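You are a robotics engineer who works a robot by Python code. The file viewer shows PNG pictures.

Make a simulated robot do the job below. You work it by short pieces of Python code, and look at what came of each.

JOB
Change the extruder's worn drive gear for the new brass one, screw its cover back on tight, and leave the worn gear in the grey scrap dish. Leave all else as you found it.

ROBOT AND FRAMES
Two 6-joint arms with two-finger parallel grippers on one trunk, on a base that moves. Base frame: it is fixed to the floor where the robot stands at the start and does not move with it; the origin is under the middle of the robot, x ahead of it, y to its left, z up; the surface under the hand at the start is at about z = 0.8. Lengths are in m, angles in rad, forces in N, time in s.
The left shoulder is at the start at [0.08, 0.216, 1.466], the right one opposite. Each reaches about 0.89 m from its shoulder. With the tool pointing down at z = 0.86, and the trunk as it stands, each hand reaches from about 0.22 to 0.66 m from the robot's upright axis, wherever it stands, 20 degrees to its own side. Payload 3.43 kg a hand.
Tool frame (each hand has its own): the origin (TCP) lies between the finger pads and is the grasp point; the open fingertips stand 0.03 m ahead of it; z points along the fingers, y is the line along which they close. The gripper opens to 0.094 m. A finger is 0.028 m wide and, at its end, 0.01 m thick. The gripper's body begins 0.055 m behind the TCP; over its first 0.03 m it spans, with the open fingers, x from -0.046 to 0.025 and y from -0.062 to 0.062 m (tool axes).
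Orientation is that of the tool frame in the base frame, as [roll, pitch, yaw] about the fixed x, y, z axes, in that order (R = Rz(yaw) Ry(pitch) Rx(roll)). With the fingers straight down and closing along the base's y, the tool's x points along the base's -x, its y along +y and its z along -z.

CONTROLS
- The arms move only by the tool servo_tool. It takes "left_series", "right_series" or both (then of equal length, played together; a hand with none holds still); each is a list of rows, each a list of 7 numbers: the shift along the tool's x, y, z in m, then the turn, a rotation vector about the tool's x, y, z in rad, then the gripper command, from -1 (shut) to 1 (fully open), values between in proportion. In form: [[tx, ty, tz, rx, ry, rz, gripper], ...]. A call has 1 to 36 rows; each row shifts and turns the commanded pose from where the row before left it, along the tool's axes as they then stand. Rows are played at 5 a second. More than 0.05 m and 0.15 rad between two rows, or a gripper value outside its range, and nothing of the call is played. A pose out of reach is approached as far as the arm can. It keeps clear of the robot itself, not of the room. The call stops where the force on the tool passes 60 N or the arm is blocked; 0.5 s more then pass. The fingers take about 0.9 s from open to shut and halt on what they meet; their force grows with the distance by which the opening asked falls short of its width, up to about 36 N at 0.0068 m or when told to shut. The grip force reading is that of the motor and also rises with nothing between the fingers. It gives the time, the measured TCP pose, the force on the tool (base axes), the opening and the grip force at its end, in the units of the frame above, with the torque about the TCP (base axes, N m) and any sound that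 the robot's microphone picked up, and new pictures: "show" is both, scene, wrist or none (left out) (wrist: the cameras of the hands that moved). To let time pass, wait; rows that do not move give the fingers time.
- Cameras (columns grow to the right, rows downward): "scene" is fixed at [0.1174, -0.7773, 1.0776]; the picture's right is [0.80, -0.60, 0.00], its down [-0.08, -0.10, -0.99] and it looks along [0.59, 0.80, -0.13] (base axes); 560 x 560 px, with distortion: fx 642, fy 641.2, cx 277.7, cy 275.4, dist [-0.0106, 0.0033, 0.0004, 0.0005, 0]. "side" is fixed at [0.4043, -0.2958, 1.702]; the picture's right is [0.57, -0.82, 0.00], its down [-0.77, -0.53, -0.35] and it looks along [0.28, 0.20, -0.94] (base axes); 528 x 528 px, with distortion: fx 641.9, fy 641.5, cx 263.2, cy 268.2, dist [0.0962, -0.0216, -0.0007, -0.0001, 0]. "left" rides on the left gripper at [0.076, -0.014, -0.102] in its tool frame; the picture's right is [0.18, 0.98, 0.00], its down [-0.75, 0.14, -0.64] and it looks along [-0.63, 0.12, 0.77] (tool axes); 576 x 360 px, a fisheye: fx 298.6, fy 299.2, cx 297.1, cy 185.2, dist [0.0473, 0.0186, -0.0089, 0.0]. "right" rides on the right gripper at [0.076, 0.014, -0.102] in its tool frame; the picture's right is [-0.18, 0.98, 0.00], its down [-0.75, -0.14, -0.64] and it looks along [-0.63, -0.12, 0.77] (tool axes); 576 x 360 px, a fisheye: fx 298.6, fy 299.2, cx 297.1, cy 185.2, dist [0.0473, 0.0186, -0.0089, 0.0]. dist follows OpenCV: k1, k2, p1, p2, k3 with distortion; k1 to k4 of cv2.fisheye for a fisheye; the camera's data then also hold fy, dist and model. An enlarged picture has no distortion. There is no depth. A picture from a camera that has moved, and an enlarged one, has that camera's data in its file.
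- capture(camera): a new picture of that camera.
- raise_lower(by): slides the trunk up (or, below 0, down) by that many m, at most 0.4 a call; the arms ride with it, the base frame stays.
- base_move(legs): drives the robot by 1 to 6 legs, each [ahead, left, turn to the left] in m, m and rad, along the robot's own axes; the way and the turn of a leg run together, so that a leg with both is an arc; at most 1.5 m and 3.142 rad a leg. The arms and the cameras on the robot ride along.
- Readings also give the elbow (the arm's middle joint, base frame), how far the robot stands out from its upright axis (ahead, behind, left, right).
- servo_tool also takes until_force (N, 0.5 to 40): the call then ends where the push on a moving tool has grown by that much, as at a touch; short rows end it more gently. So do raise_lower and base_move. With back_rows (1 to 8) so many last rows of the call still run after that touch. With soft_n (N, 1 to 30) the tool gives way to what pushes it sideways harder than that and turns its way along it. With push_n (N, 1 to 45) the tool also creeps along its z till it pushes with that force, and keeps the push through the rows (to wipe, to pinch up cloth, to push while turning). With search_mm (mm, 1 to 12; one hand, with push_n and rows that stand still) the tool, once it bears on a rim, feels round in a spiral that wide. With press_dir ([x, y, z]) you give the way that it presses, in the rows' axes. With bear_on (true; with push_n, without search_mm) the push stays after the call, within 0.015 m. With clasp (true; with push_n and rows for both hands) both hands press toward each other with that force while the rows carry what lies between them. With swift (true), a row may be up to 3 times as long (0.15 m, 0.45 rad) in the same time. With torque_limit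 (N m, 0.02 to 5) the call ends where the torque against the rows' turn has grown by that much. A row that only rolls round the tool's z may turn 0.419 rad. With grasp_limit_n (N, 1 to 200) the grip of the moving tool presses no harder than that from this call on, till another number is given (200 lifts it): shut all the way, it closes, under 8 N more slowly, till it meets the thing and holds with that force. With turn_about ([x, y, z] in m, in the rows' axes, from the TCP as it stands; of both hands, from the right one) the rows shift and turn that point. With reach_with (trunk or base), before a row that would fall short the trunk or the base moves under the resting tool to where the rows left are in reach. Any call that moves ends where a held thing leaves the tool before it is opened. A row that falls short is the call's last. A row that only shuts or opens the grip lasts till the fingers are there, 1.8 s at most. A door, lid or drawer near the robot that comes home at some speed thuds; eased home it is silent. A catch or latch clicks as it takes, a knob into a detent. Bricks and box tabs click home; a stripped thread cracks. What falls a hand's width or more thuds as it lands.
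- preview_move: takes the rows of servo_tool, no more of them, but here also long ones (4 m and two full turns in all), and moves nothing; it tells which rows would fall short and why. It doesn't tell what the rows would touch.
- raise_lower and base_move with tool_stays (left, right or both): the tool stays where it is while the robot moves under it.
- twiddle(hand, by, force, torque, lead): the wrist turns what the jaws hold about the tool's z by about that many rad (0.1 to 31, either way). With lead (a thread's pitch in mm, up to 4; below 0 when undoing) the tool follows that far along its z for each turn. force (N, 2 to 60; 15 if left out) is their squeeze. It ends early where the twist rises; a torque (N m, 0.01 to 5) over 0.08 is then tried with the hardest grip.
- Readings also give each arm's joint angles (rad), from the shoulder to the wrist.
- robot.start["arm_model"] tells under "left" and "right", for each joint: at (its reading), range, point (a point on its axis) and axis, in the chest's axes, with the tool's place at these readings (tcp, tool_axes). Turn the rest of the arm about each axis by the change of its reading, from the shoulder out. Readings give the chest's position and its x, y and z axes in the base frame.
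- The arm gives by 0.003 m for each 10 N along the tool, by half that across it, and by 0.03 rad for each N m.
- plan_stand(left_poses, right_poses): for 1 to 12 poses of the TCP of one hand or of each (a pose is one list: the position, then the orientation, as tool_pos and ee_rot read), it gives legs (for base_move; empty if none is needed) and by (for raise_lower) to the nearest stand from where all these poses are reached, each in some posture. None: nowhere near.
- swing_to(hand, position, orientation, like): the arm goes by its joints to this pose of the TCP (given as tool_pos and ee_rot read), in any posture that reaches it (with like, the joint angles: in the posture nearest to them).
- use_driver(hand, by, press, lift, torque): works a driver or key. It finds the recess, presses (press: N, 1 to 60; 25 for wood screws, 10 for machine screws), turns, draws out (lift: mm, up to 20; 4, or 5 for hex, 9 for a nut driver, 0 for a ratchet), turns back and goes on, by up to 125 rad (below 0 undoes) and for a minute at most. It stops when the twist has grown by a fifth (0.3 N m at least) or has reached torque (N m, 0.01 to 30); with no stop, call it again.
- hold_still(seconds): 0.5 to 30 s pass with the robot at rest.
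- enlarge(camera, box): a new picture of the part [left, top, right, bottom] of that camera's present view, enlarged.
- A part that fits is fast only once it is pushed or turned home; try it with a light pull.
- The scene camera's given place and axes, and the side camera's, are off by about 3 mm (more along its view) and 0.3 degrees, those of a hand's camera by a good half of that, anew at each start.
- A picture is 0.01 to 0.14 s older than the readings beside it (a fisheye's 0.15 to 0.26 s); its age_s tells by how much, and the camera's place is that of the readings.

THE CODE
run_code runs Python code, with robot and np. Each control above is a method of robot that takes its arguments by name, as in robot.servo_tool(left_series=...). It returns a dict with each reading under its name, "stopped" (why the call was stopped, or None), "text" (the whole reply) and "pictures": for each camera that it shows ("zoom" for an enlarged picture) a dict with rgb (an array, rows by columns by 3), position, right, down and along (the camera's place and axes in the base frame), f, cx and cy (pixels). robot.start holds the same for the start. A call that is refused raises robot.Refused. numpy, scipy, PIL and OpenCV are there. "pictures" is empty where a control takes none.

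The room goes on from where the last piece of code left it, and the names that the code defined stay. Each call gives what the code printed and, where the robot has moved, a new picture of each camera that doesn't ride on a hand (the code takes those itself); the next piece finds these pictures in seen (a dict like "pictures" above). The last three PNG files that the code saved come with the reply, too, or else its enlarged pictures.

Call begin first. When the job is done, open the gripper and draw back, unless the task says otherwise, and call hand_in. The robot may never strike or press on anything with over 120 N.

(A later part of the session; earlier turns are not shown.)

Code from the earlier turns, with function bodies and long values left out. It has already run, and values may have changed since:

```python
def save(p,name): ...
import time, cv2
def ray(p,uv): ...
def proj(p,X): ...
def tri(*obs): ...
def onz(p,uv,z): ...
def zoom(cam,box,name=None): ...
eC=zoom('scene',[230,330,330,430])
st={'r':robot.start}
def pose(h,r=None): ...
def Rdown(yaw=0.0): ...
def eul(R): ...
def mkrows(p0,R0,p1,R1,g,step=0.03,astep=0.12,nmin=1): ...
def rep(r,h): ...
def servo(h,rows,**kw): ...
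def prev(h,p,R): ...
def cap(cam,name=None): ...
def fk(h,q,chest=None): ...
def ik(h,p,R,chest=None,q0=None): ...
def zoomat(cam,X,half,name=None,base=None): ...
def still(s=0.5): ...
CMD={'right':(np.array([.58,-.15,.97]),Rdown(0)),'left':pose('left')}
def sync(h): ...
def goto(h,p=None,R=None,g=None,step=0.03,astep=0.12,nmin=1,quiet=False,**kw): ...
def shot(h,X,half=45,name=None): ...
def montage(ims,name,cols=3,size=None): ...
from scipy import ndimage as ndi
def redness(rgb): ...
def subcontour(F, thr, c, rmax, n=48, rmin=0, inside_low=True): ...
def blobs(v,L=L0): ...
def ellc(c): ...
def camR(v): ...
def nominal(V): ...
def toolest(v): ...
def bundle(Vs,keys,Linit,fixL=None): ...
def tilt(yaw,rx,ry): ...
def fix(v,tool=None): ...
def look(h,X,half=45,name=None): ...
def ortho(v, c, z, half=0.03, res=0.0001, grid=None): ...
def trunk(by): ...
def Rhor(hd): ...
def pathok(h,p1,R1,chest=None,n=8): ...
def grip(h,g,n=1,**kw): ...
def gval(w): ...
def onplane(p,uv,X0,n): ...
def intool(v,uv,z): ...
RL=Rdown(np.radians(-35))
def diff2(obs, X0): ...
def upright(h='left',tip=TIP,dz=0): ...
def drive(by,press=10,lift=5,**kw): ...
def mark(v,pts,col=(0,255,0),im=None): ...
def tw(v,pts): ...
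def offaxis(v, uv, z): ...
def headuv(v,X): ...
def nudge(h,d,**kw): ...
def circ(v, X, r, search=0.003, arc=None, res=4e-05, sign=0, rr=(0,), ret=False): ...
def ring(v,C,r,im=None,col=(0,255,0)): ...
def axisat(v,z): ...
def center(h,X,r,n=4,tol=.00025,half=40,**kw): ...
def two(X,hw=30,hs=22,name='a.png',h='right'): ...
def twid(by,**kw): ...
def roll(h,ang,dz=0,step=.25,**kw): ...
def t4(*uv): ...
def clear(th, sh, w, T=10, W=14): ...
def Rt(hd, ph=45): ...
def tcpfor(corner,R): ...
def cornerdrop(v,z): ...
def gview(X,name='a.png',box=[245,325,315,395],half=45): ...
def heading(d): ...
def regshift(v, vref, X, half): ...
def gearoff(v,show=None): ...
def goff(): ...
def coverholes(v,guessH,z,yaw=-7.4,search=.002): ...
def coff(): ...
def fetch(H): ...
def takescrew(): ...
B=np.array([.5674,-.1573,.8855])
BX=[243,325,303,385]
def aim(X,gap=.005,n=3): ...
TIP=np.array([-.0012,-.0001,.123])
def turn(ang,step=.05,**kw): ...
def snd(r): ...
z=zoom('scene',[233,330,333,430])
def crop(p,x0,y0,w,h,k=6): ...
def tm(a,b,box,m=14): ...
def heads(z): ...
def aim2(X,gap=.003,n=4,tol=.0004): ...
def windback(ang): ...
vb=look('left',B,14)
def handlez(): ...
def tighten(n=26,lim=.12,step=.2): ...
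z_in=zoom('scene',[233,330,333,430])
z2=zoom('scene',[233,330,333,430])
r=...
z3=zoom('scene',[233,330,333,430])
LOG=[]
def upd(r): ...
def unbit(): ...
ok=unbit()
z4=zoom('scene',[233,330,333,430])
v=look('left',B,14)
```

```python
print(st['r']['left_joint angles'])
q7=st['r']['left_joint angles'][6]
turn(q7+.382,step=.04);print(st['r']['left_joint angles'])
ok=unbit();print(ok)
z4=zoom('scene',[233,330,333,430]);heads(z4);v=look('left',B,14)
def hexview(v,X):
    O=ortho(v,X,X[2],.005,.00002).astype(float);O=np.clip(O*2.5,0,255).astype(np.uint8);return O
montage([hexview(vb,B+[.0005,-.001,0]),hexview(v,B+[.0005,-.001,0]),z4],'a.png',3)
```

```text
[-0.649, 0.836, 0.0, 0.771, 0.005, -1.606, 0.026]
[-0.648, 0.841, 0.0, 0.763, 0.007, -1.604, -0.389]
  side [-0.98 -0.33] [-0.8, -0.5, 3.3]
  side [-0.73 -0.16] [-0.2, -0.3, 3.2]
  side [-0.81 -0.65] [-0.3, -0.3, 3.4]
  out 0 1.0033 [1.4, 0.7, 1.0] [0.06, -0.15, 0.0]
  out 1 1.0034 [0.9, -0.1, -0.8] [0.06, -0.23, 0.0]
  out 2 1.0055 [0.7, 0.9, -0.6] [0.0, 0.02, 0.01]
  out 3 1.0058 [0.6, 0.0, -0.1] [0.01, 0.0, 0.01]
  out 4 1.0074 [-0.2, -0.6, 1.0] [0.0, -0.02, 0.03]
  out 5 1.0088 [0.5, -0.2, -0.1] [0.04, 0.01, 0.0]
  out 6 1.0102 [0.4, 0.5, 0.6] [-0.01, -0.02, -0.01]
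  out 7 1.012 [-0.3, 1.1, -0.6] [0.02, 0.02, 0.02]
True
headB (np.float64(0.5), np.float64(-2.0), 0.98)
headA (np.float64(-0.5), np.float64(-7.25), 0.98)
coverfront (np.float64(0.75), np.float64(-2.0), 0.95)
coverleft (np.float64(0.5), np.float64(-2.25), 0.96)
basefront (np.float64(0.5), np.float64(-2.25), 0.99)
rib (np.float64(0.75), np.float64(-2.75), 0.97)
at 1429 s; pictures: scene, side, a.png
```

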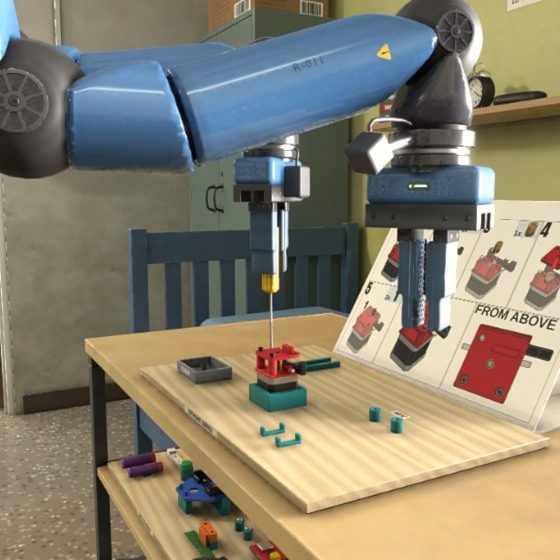

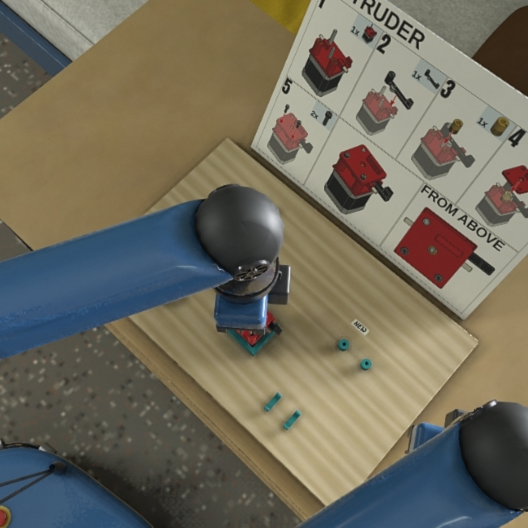

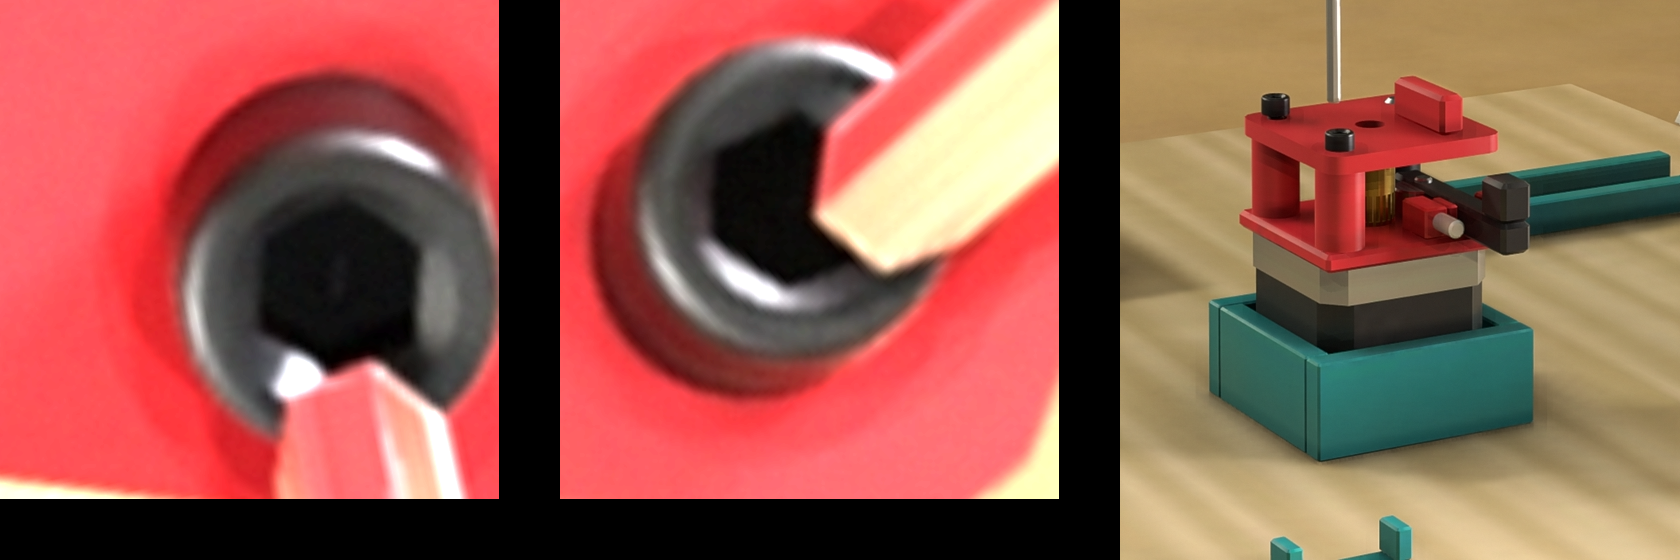

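```python
def hexphase(v,X,ret=False):
    # fit the dark hexagon: centre and vertex heading (mod 60)
    res=.00004;half=.006
    O=ndi.gaussian_filter(np.log(ortho(v,X,X[2],half,res).astype(np.float32).mean(2)+8),1.2)
    best=(-1e9,)
    ii,jj=np.mgrid[-55:56,-55:56]*res
    for ph in np.arange(0,60,2.):
        rr=np.max([(-ii)*np.cos(np.radians(ph+30+60*k))+(-jj)*np.sin(np.radians(ph+30+60*k)) for k in range(6)],0)
        inn=(rr<.0015)&(rr>.0011);out=(rr>.0016)&(rr<.0019)
        K=(out/out.sum()-inn/inn.sum()).astype(np.float32)
        R_=cv2.filter2D(O,-1,K);R_[:60]=R_[-60:]=-9;R_[:,:60]=R_[:,-60:]=-9
        k=np.unravel_index(R_.argmax(),R_.shape)
        if R_[k]>best[0]: best=(float(R_[k]),ph,np.array([X[0]+half-k[0]*res,X[1]+half-k[1]*res,X[2]]))
    return best
print('B',hexphase(vb,B),hexphase(v,B))
nudge('left',[0,0,.006])
A=np.array([.5722,-.1270,.8826])
Rq=Rdown(np.radians(110))
p,R=CMD['left'];goto('left',A+[0,0,.016]-R@TIP,R,quiet=True)
goto('left',A+[0,0,.016]-RL@TIP,Rdown(np.radians(30)),quiet=True);goto('left',A+[0,0,.016]-Rq@TIP,Rq,quiet=True);still()
v=look('left',A,20);hA_=hexphase(v,A);print('A',hA_,st['r']['left_ee_rot'],st['r']['left_joint angles'],hexphase(look('left',B,20),B))
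montage([hexview(v,hA_[2]),v],'a.png',2)
```

```text
B (1.024474024772644, np.float64(56.0), array([ 0.5672, -0.1601,  0.8815])) (0.8731153607368469, np.float64(54.0), array([ 0.5689, -0.1579,  0.8815]))
A (0.9116713404655457, np.float64(10.0), array([ 0.5725, -0.1274,  0.8826])) [-3.139, -0.002, -1.222] [-0.611, 0.782, 0.0, 0.934, 0.0, -1.714, 2.531] (1.016363263130188, np.float64(56.0), array([ 0.5682, -0.1581,  0.8815]))
at 1437 s; pictures: scene, side, a.png
```

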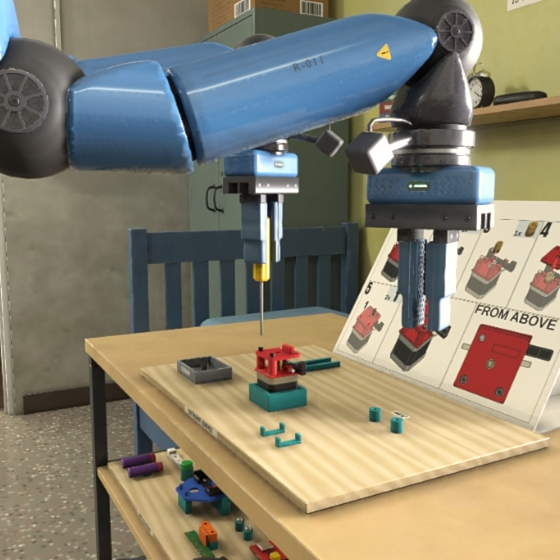

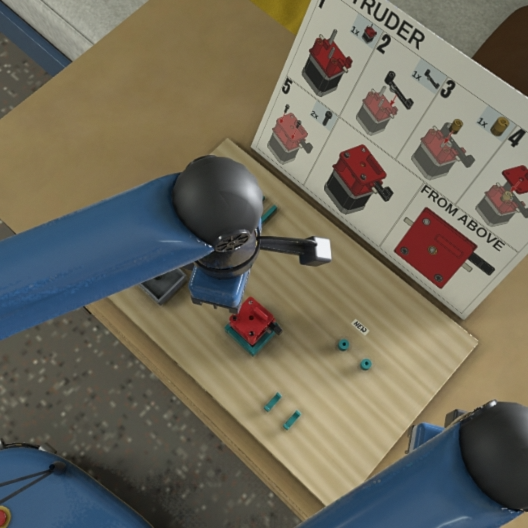

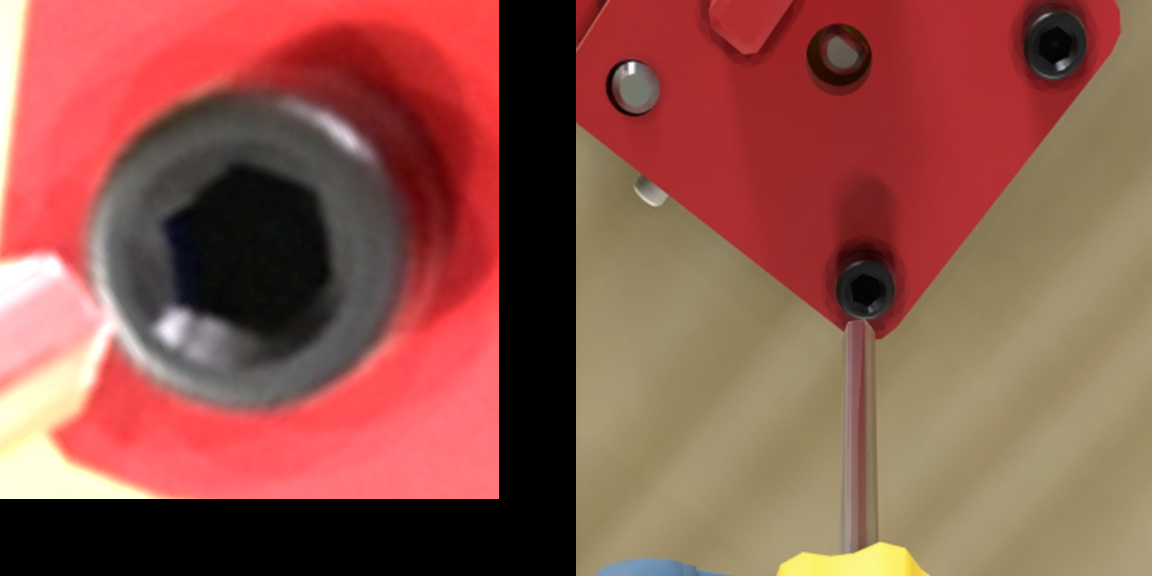

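```python
def setyaw(X,yaw,dz):
    cur=heading(-CMD['left'][1][:2,0]);q7=st['r']['left_joint angles'][6]
    cur=cur+360*round((np.degrees(q7-.63)-cur)/360)
    for k in np.linspace(0,1,int(abs(yaw-cur)/100)+2)[1:]:
        Rk=Rdown(np.radians(cur+(yaw-cur)*k));goto('left',np.array(X)+[0,0,dz]-Rk@TIP+OFFL,Rk,astep=.14,quiet=True)
OFFL=np.zeros(3)
def insertbit(X,maxyaw=128,dph=0):
    global OFFL
    X=np.array(X,float);still();v=look('left',X,20);s,ph,C=hexphase(v,X)
    yaw=ph+6+dph+60*np.floor((maxyaw-ph-6-dph)/60);print('phase',ph,'yaw',yaw,C)
    setyaw(C,yaw,.009)
    for i in range(4):
        still();v=look('left',X,20);s,ph2,C=hexphase(v,X);t=tw(v,[TIP])[0];d=C-t;print('  off',np.round(d*1000,2),ph2,round(s,2))
        if np.linalg.norm(d[:2])<.0005: break
        if i<3: nudge('left',[d[0]*.7,d[1]*.7,0],nmin=2)
    h0=handlez()
    r=nudge('left',[d[0]*.5,d[1]*.5,d[2]-.006],step=.001,until_force=4,quiet=True);r=still();sync('left')
    print('  tip under head top mm',round((X[2]-(pose('left')[0][2]-.123))*1000,1),r['left_wrist_force'])
    return ph
def headh(which):
    z=zoom('scene',[233,330,333,430])
    b={'A':(134,106,178,128),'B':(198,138,242,158)}[which]
    ref=tm(eC,z,(185,255,245,280) if which=='B' else (118,205,150,232))
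    # height of the head's upper rim highlight at its right side, beside the bit
    bb={'A':(163,97,176,113),'B':(227,127,240,143)}[which]
    return round((ref[1]-tm(eC,z,bb)[1])*.222,2)
def tighten(which,n=26,lim=.12,step=.25,push=10,tl=.15):
    for i in range(n):
        if st['r']['left_joint angles'][6]<-2.7: print('wrist at end');break
        r=turn(step,step=.04,torque_limit=tl,push_n=push)
        print(i,r['left_joint angles'][6],'head',headh(which),'Fz',r.get('left_mean force',[0,0,0])[2],'T',r['left_torque'],r['stopped'])
        if r['stopped'] or r['left_torque'][2]>lim: break
print(headh('A'),headh('B'))
insertbit(A)
tighten('A')
v=look('left',A,30); sc=zoom('scene',BX); montage([sc,v],'a.png',2)
```

```text
1.11 -0.06
phase 10.0 yaw 76.0 [ 0.5725 -0.1274  0.8826]
  off [-0.83  1.37 -8.87] 10.0 0.92
  off [-0.16  0.83 -8.3 ] 6.0 1.05
  off [-0.3  -0.59 -7.34] 10.0 0.97
  off [-0.04  0.86 -8.78] 10.0 1.05
left pos [ 0.5725 -0.1292  1.0035] rot [ 3.14   0.    -1.812] F [0.6, 0.1, 0.8] T [-0.04, -0.03, 0.0] open 0.0186 gf 36.0 stop stopped in row 14 (left hand): the force on the tool changed by as much as was asked; the commanded pose now lies on the row's line, as far along as the tool got
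    err mm [ 1.3 -2.2  3.7] ang 0.0035
  tip under head top mm 2.1 [0.6, -0.1, 1.4]
0 1.696 head 1.11 Fz 10.05 T [0.07, 0.01, -0.01] None
1 1.438 head 1.11 Fz 8.6 T [0.15, 0.15, 0.0] None
2 1.194 head 1.11 Fz 9.79 T [0.07, 0.02, 0.0] None
3 0.934 head 1.05 Fz 8.44 T [-0.07, 0.13, 0.0] None
4 0.688 head 1.05 Fz 9.28 T [0.07, 0.03, 0.01] None
5 0.436 head 1.0 Fz 9.88 T [0.03, 0.04, 0.04] None
6 0.188 head 1.0 Fz 9.25 T [0.1, 0.03, 0.01] None
7 -0.063 head 0.94 Fz 9.26 T [0.1, -0.01, 0.04] None
8 -0.316 head 0.94 Fz 9.85 T [0.08, 0.04, -0.02] None
9 -0.564 head 0.89 Fz 10.13 T [0.09, 0.07, -0.01] None
10 -0.822 head 0.89 Fz 10.29 T [0.09, 0.01, -0.01] None
11 -1.066 head 0.83 Fz 9.27 T [0.12, 0.03, -0.02] None
12 -1.316 head 0.83 Fz 8.15 T [0.1, 0.04, -0.03] None
13 -1.566 head 0.78 Fz 9.74 T [0.06, -0.04, 0.02] None
14 -1.82 head 0.78 Fz 9.64 T [0.07, 0.03, 0.04] None
15 -2.066 head 0.72 Fz 10.02 T [0.12, 0.04, 0.0] None
16 -2.318 head 0.72 Fz 9.33 T [0.07, 0.06, 0.0] None
17 -2.571 head 0.67 Fz 9.65 T [0.09, 0.1, -0.06] None
18 -2.819 head 0.67 Fz 9.11 T [0.03, 0.02, -0.01] None
wrist at end
at 1485 s; pictures: scene, side, a.png
```

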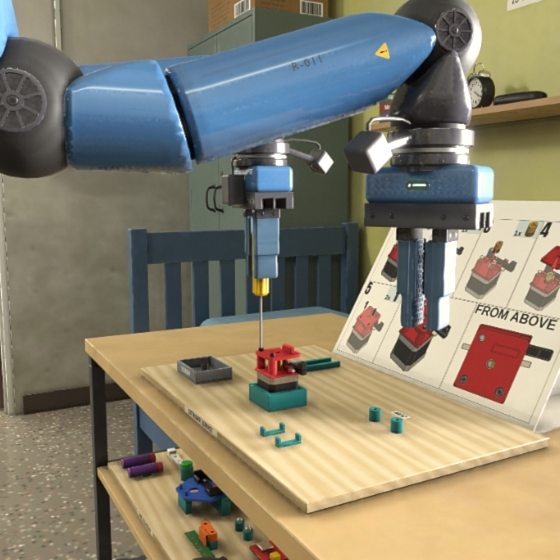

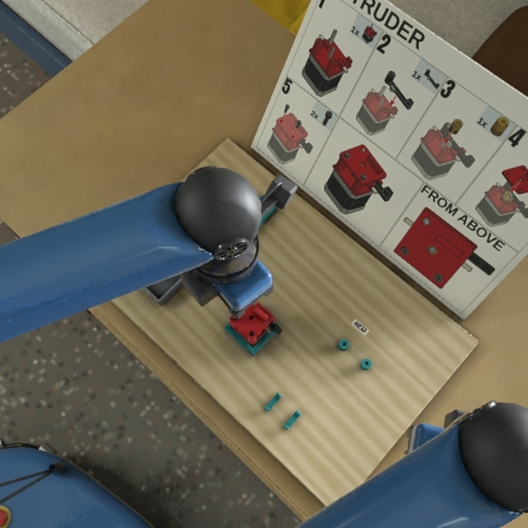

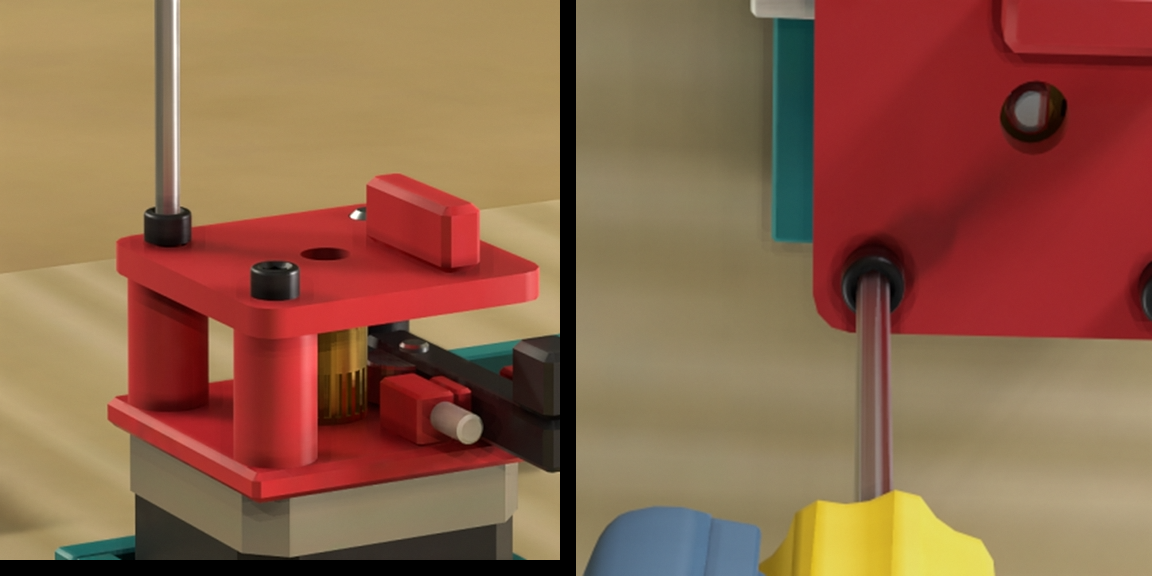

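```python
import inspect
print(headh('A'),headh('B'))
r=turn(-.06,step=.03)
ok=unbit();print(ok)
if ok:
    r=nudge('left',[0,0,.003],step=.001,until_force=2.5); r=still(); print(r['left_wrist_force'], r['left_tool_pos'])
print(headh('A'),headh('B'))
montage([look('left',A,30),zoom('scene',BX)],'m.png',2,560)
```

```text
0.67 -0.06
  side [-0.57  0.65] [-0.6, 0.7, 9.3]
  side [ 1.22 -0.49] [0.4, 0.0, 10.8]
  side [-0.16  0.81] [0.8, 0.8, 9.6]
  out 0 1.0023 [0.4, -0.6, 8.0] [-0.01, -0.08, 0.02]
  out 1 1.0019 [0.6, 0.2, 6.2] [0.03, 0.03, -0.05]
  out 2 1.0019 [0.9, -0.9, 4.6] [-0.07, -0.12, 0.0]
  out 3 1.0021 [1.4, -0.6, 2.7] [-0.12, -0.1, 0.02]
  out 4 1.003 [1.0, -1.4, 1.0] [-0.14, -0.11, -0.01]
  out 5 1.0061 [-0.3, -0.1, -0.9] [0.01, -0.03, 0.01]
  out 6 1.0061 [-0.5, 0.1, -0.5] [0.02, 0.0, 0.03]
  out 7 1.0061 [0.4, -0.8, -1.0] [-0.02, 0.03, 0.03]
True
[0.2, 0.5, -0.5] [0.5724, -0.1256, 1.0099]
0.67 -0.11
at 1505 s; pictures: scene, side, m.png
```

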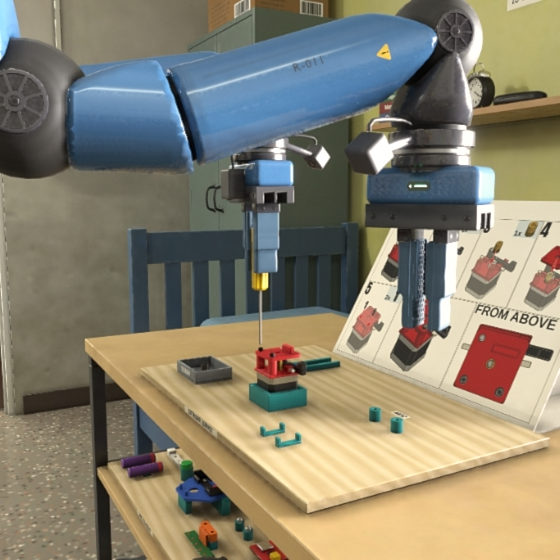

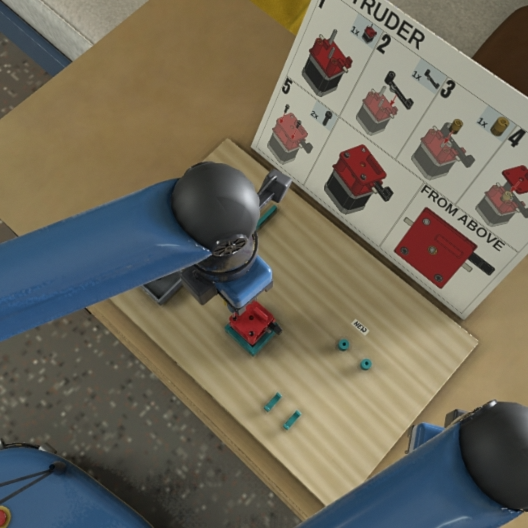

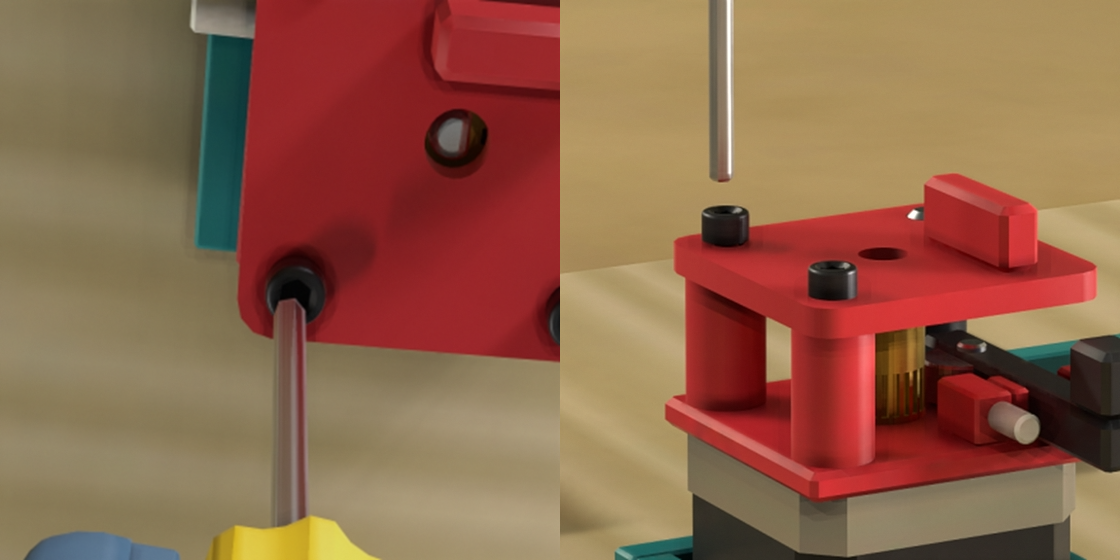

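```python
ph=insertbit(A+[0,0,-.0003])
print(st['r']['left_joint angles'])
montage([look('left',A,30),zoom('scene',BX)],'m.png',2,560)
```

```text
phase 50.0 yaw 116.0 [ 0.5718 -0.1272  0.8823]
  off [-0.49  0.94 -9.4 ] 48.0 1.01
  off [-0.39  0.86 -9.35] 50.0 0.99
  off [ 0.18  0.33 -8.75] 48.0 0.93
left pos [ 0.5744 -0.1286  1.0024] rot [ 3.136  0.    -1.117] F [-0.2, 0.1, 0.6] T [-0.02, 0.04, 0.02] open 0.0186 gf 36.0 stop stopped in row 15 (left hand): the force on the tool changed by as much as was asked; the commanded pose now lies on the row's line, as far along as the tool got
    err mm [ 2.7 -1.7  2.9] ang 0.0056
  tip under head top mm 2.9 [-0.1, 0.8, 2.2]
[-0.607, 0.782, 0.0, 0.876, 0.005, -1.66, 2.63]
at 1522 s; pictures: scene, side, m.png
```

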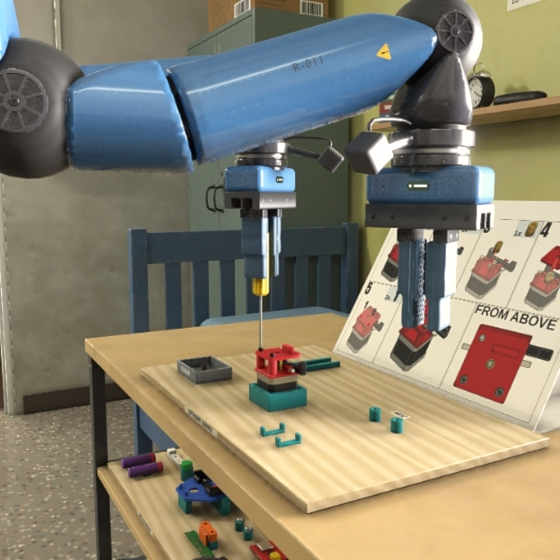

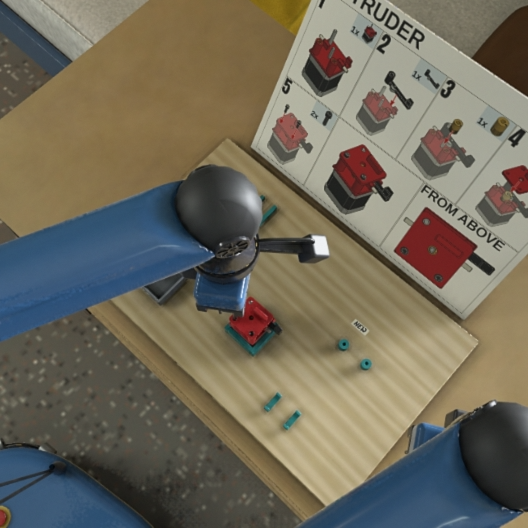

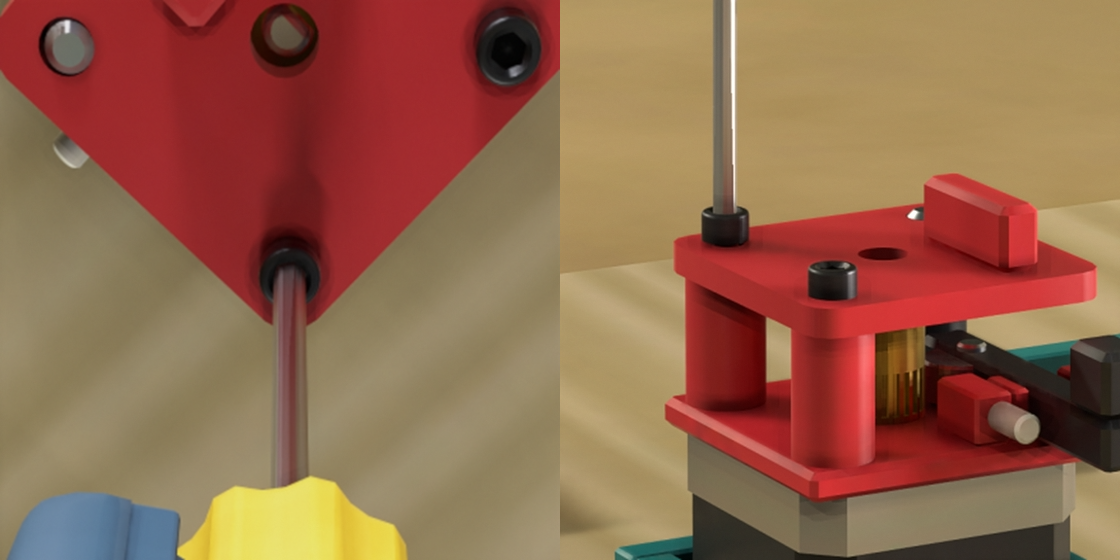

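```python
tighten('A')
```

```text
0 2.391 head 0.61 Fz 9.4 T [0.1, 0.06, -0.01] None
1 2.14 head 0.56 Fz 10.21 T [0.11, 0.08, 0.01] None
2 1.883 head 0.56 Fz 9.75 T [0.07, 0.13, 0.03] None
3 1.635 head 0.5 Fz 9.97 T [0.06, 0.03, 0.02] None
4 1.389 head 0.5 Fz 10.17 T [0.09, 0.05, -0.05] None
5 1.138 head 0.44 Fz 10.2 T [0.07, 0.05, 0.02] None
6 0.887 head 0.44 Fz 9.23 T [0.07, 0.06, -0.03] None
7 0.632 head 0.39 Fz 9.78 T [-0.04, -0.04, 0.01] None
8 0.384 head 0.39 Fz 9.56 T [0.13, 0.12, 0.0] None
9 0.133 head 0.33 Fz 9.85 T [0.1, 0.09, 0.0] None
10 -0.119 head 0.33 Fz 9.99 T [0.07, 0.06, -0.03] None
11 -0.368 head 0.33 Fz 9.43 T [0.09, 0.08, -0.04] None
12 -0.621 head 0.33 Fz 10.01 T [0.1, 0.07, 0.0] None
13 -0.873 head 0.28 Fz 9.61 T [0.07, 0.01, 0.0] None
14 -1.121 head 0.22 Fz 10.26 T [0.11, 0.03, 0.02] None
15 -1.372 head 0.28 Fz 9.4 T [0.11, 0.05, 0.03] None
16 -1.623 head 0.22 Fz 9.94 T [0.14, 0.02, -0.04] None
17 -1.874 head 0.17 Fz 9.72 T [0.13, 0.01, -0.03] None
18 -2.126 head 0.17 Fz 9.12 T [0.09, 0.01, 0.02] None
19 -2.377 head 0.17 Fz 9.1 T [0.12, -0.04, -0.02] None
20 -2.625 head 0.11 Fz 9.65 T [0.11, 0.02, 0.0] None
21 -2.873 head 0.06 Fz 10.16 T [0.03, 0.04, -0.01] None
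wrist at end
at 1567 s; pictures: scene, side, 1526_zoom.png, 1528_zoom.png, 1530_zoom.png
```

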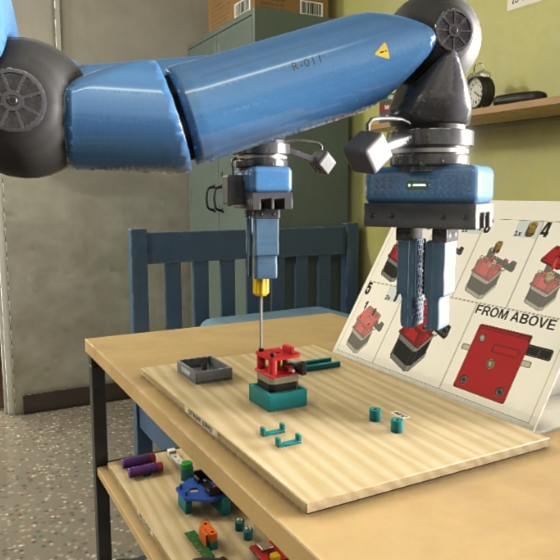

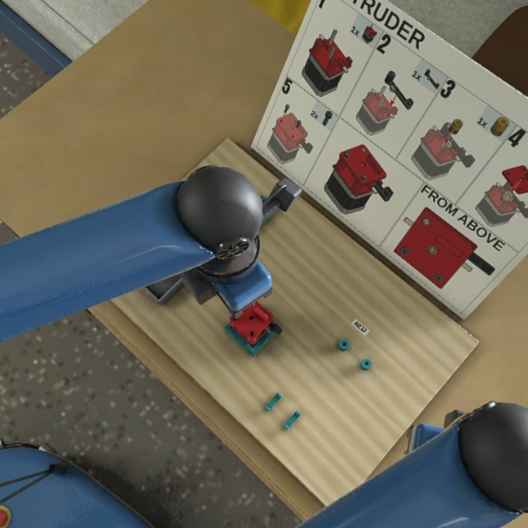

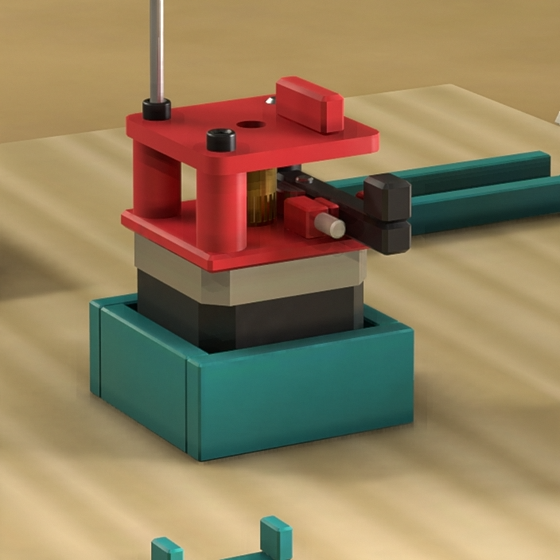

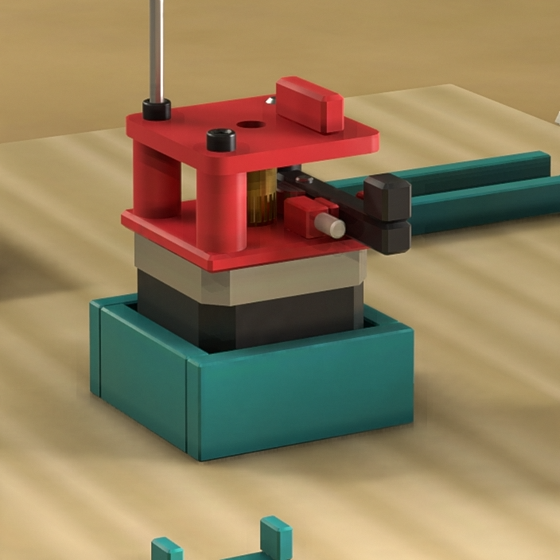

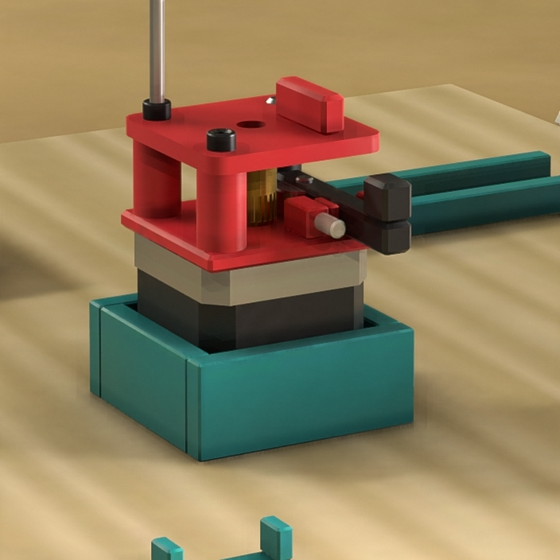

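```python
r=turn(-.06,step=.03)
ok=unbit();print(ok)
if ok:
    r=nudge('left',[0,0,.003],step=.001,until_force=2.5); r=still(); print(r['left_wrist_force'], r['left_tool_pos'])
    print(headh('A'),headh('B'))
    if r['left_wrist_force'][2]>-2:
        ph=insertbit(A+[0,0,-.0009])
        print(st['r']['left_joint angles'])
montage([look('left',A,30),zoom('scene',BX)],'m.png',2,560)
```

```text
side [-0.57  0.33] [0.2, 0.6, 9.4]
  side [0.08 0.08] [0.3, 0.6, 7.5]
  out 0 1.002 [1.1, -1.7, 6.0] [-0.09, -0.1, -0.01]
  out 1 1.0024 [1.3, -0.3, 4.3] [-0.11, -0.08, 0.0]
  out 2 1.0024 [1.1, -0.1, 2.7] [-0.02, -0.12, -0.02]
  out 3 1.0024 [0.5, -1.2, 1.5] [-0.05, -0.1, 0.02]
  out 4 1.0025 [0.0, -0.6, -1.1] [-0.03, -0.07, 0.01]
  out 5 1.0029 [1.2, -0.1, -2.8] [-0.11, -0.14, 0.02]
False
at 1580 s; pictures: scene, side, m.png
```

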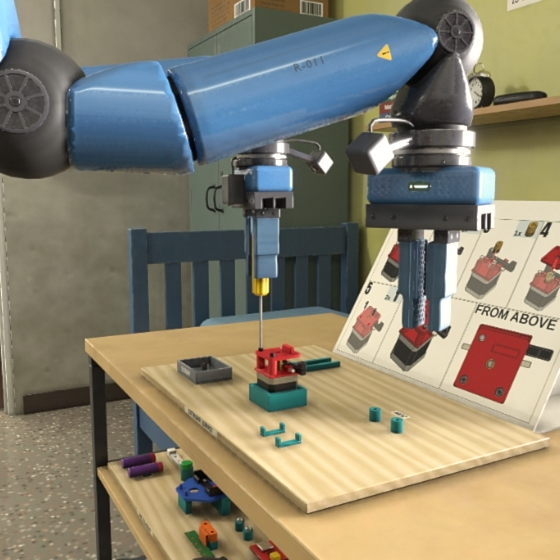

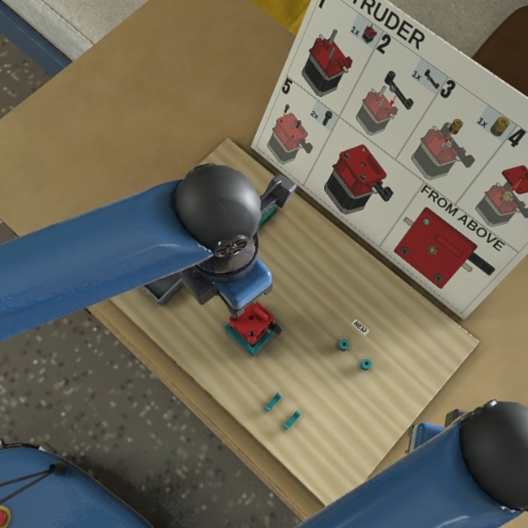

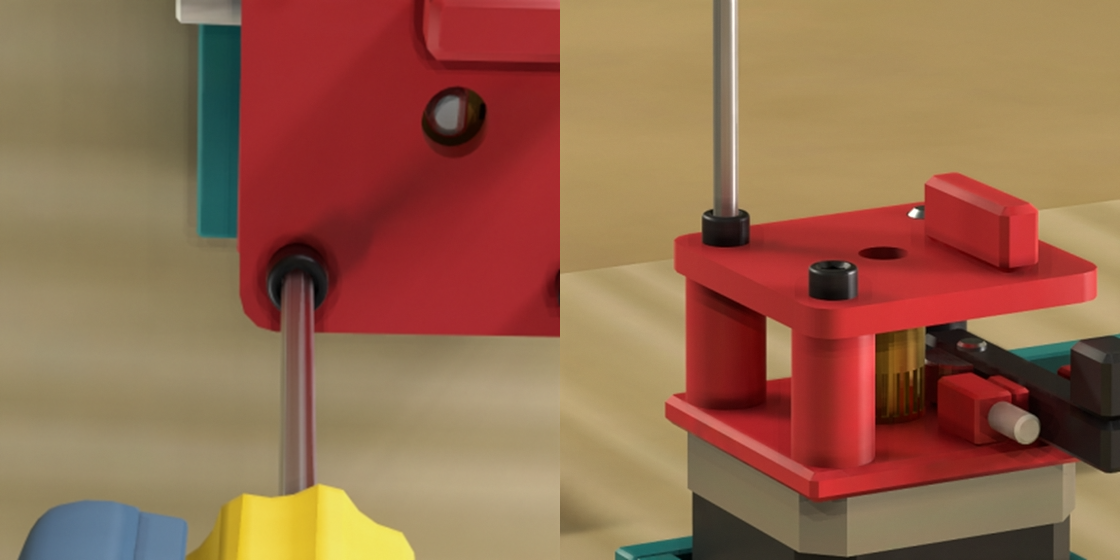

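```python
ok=unbit();print(ok, st['r']['left_joint angles'], headh('A'))
```

```text
side [ 0.98 -0.08] [0.8, 0.7, -2.5]
  side [-0.16  0.24] [0.0, -0.7, 1.1]
  out 0 1.0025 [-0.1, -0.4, -2.7] [-0.01, 0.0, -0.01]
False [-0.604, 0.791, 0.0, 0.859, 0.005, -1.656, -2.815] 0.11
at 1586 s; pictures: scene, side, 1559_zoom.png
```

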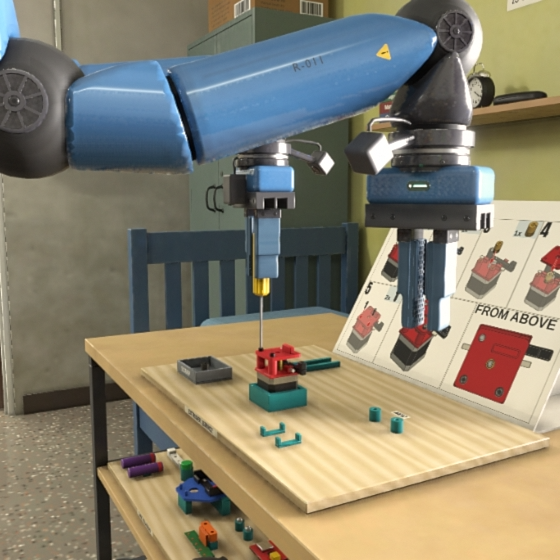

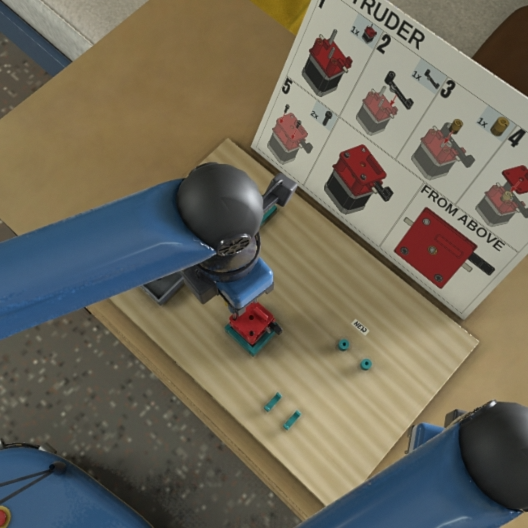

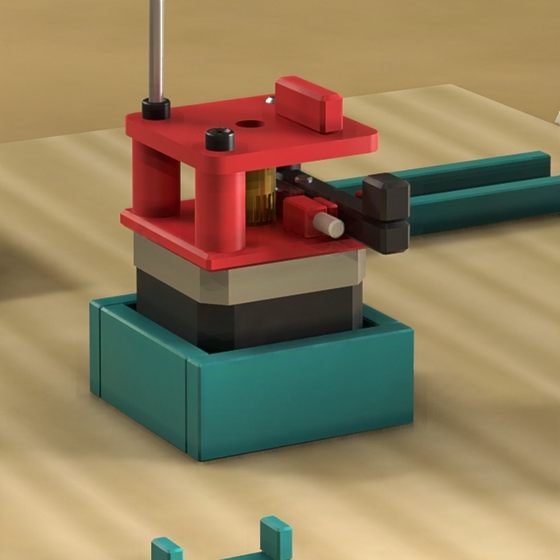

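```python
known=('t:','left_','right_','left joints','right joints','trunk travel','robot x','stands out','chest ')
print(len(LOG))
for i,t in enumerate(LOG):
    ex=[l for l in t.split('\n') if l.strip() and not l.startswith(known)]
    ex=[l for l in ex if 'the force on the tool changed by as much' not in l]
    if ex:
        tt=[l for l in t.split('\n') if l.startswith('t:')]
        print(i,tt,ex)
```

```text
150
at 1586 s; pictures: none, as the robot has not moved
```

```python
print(LOG[0][:60]); 
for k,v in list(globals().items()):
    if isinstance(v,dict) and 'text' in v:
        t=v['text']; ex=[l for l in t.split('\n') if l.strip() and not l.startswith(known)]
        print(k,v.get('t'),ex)
print(robot.start['text'])
print([k for k in dir(robot) if not k.startswith('_')])
```

```text
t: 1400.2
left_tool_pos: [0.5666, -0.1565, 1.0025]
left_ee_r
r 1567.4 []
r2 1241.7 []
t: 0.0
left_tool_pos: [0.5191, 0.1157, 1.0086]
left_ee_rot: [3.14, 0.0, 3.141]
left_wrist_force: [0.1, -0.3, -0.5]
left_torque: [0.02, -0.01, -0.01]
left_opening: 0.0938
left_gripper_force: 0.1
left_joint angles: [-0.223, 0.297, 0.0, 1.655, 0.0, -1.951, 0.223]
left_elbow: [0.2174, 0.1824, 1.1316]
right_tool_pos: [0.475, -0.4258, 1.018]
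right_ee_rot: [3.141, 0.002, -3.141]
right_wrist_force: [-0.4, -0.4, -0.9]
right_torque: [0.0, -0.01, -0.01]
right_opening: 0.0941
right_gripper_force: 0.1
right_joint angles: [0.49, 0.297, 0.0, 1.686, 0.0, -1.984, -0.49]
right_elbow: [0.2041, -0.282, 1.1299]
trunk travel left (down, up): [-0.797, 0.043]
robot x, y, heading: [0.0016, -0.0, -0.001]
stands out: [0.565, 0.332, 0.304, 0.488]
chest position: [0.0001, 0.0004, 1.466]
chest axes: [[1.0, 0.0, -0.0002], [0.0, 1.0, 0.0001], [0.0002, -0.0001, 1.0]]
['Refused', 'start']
at 1586 s; pictures: none, as the robot has not moved
```

```python
def meanT(n=6):
    T=[];F=[]
    for i in range(n):
        r=still(.5);T.append(r['left_torque']);F.append(r['left_mean force'])
    return np.mean(F,0),np.mean(T,0)
def setpull(f=-1.5):
    for i in range(6):
        r=still(.5);fz=r['left_mean force'][2]
        if abs(fz-f)<.5: break
        nudge('left',[0,0,float(np.clip((fz-f)*.0003,-.0012,.0012))],nmin=2)
    return fz
print(meanT())
print(setpull())
z0=pose('left')[0][2]
for i in range(12):
    r=servo('left',[[0,0,0,0,0,-.035,-1]]*2+[[0,0,0,0,0,0,-1]]*3,turn_about=[float(x) for x in TIP])
    r=still(.5)
    print(i,r['left_joint angles'][6],r['left_tool_pos'][2],r['left_mean force'],r['left_torque'])
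    if r['left_mean force'][2]>-.6: break
sync('left');print(headh('A'))
```

```text
(array([-0.595 ,  0.5233,  2.7467]), array([ 0.0667,  0.0767, -0.0033]))
-2.26
0 -2.749 1.0031 [-0.23, 0.44, -1.65] [0.03, 0.03, 0.01]
1 -2.676 1.0029 [-0.15, 0.62, -2.19] [0.06, 0.02, 0.02]
2 -2.611 1.0033 [-0.14, 0.35, -0.97] [0.03, 0.02, -0.02]
3 -2.539 1.0032 [-0.59, 0.16, 0.08] [-0.01, 0.04, 0.0]
0.06
at 1602 s; pictures: scene, side, 1587_zoom.png
```

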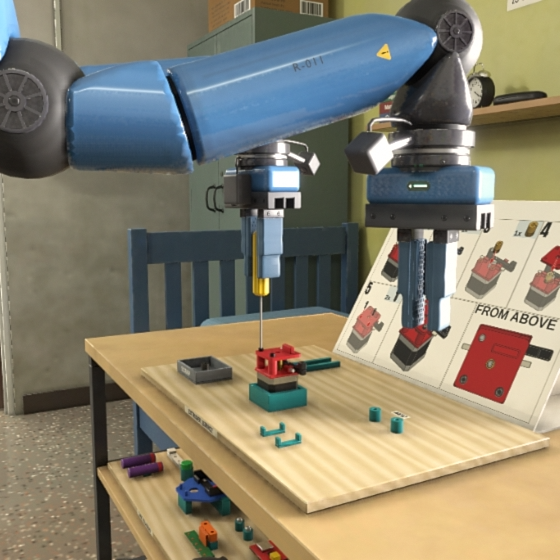

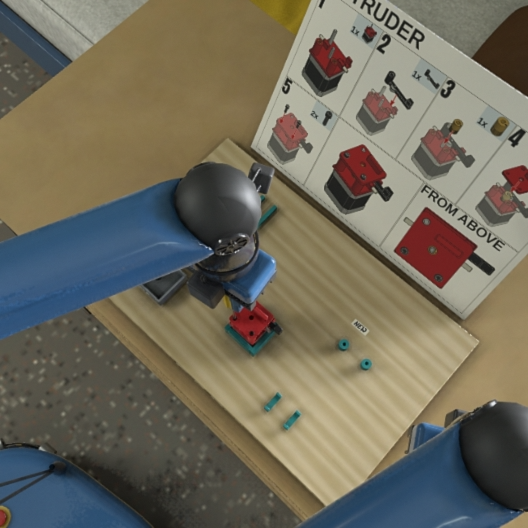

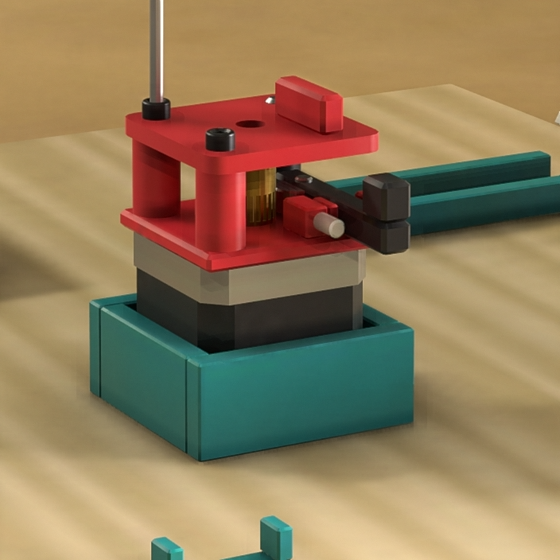

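```python
ok=unbit();print(ok)
if ok:
    r=nudge('left',[0,0,.002],step=.001,until_force=2.5); r=still(); print(r['left_wrist_force'], r['left_tool_pos'])
    v=look('left',A,20); print(hexphase(v,A+[0,0,-.0009]), heading(-CMD['left'][1][:2,0]))
    print(headh('A'),headh('B'))
montage([look('left',A,20),zoom('scene',[245,338,285,378])],'m.png',2,560)
```

```text
side [-0.24  0.08] [-0.2, 0.5, -0.5]
  out 0 1.0039 [0.0, 0.3, -0.5] [0.0, -0.02, 0.0]
  out 1 1.0053 [0.2, 0.1, -0.4] [0.0, -0.01, -0.02]
  out 2 1.0077 [0.9, -0.6, -1.8] [-0.02, 0.01, -0.02]
  out 3 1.0075 [0.3, 0.0, -0.3] [0.0, 0.0, -0.02]
  out 4 1.0099 [0.4, -0.1, -0.7] [0.0, -0.01, 0.02]
  out 5 1.0103 [-0.5, 0.3, -0.4] [0.02, 0.02, 0.03]
  out 6 1.0103 [-0.5, 0.0, -0.1] [0.04, 0.03, 0.0]
  out 7 1.0114 [-0.6, -0.5, -1.0] [-0.02, 0.01, 0.01]
True
[-0.1, 0.4, -1.3] [0.5753, -0.1281, 1.0144]
(0.8689005374908447, np.float64(0.0), array([ 0.5726, -0.1274,  0.8817])) -179.94270422048692
0.06 -0.11
at 1618 s; pictures: scene, side, m.png
```

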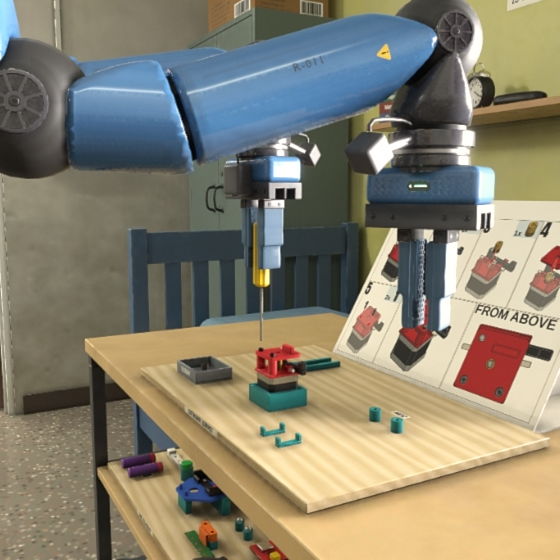

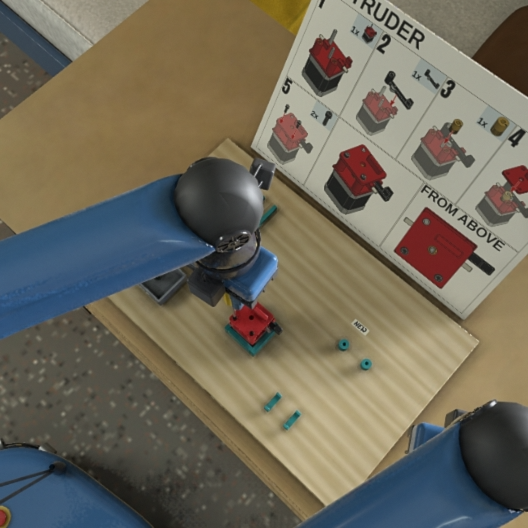

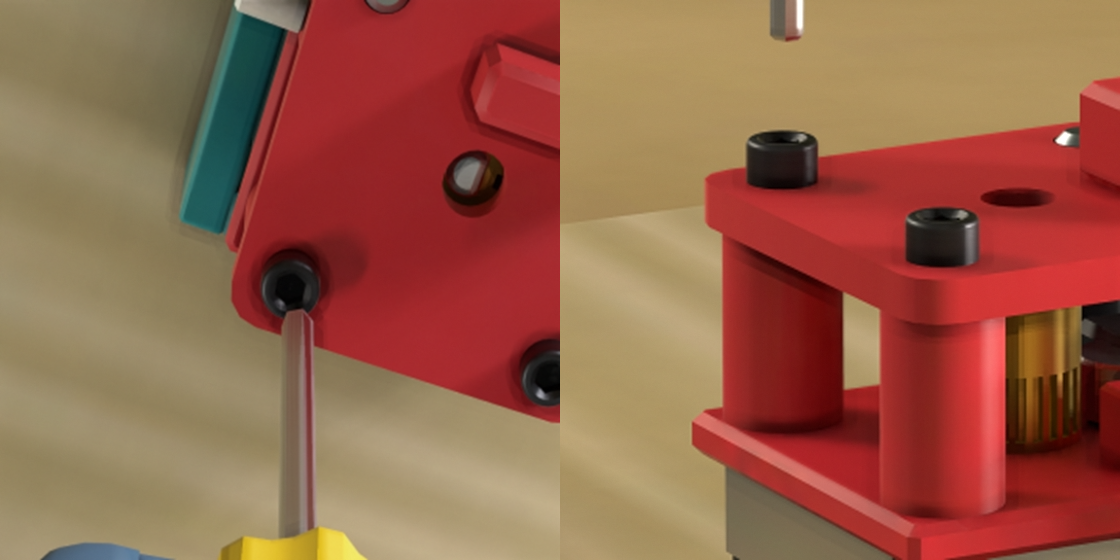

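```python
A=np.array([0.5725,-0.1274,0.8817])
setyaw(A,-24,.008)
def centre(X,gap=.005,n=4,tol=.0004):
    for i in range(n):
        still();v=look('left',X,20);s,ph2,C=hexphase(v,X);t=tw(v,[TIP])[0];d=C-t;print('  off',np.round(d*1000,2),ph2,round(s,2))
        if np.linalg.norm(d[:2])<tol and abs(-d[2]-gap)<.0015: break
        if i<n-1: nudge('left',[d[0]*.7,d[1]*.7,(d[2]+gap)*.8],nmin=2)
    return v,C,ph2
v,C,ph=centre(A)
print(st['r']['left_joint angles'])
montage([look('left',A,20),zoom('scene',[245,338,285,378])],'m.png',2,560)
```

```text
off [ 1.18  1.19 -9.25] 58.0 1.09
  off [ 0.19  0.05 -5.49] 58.0 0.92
[-0.607, 0.768, 0.0, 0.929, 0.002, -1.693, 0.188]
at 1624 s; pictures: scene, side, m.png
```

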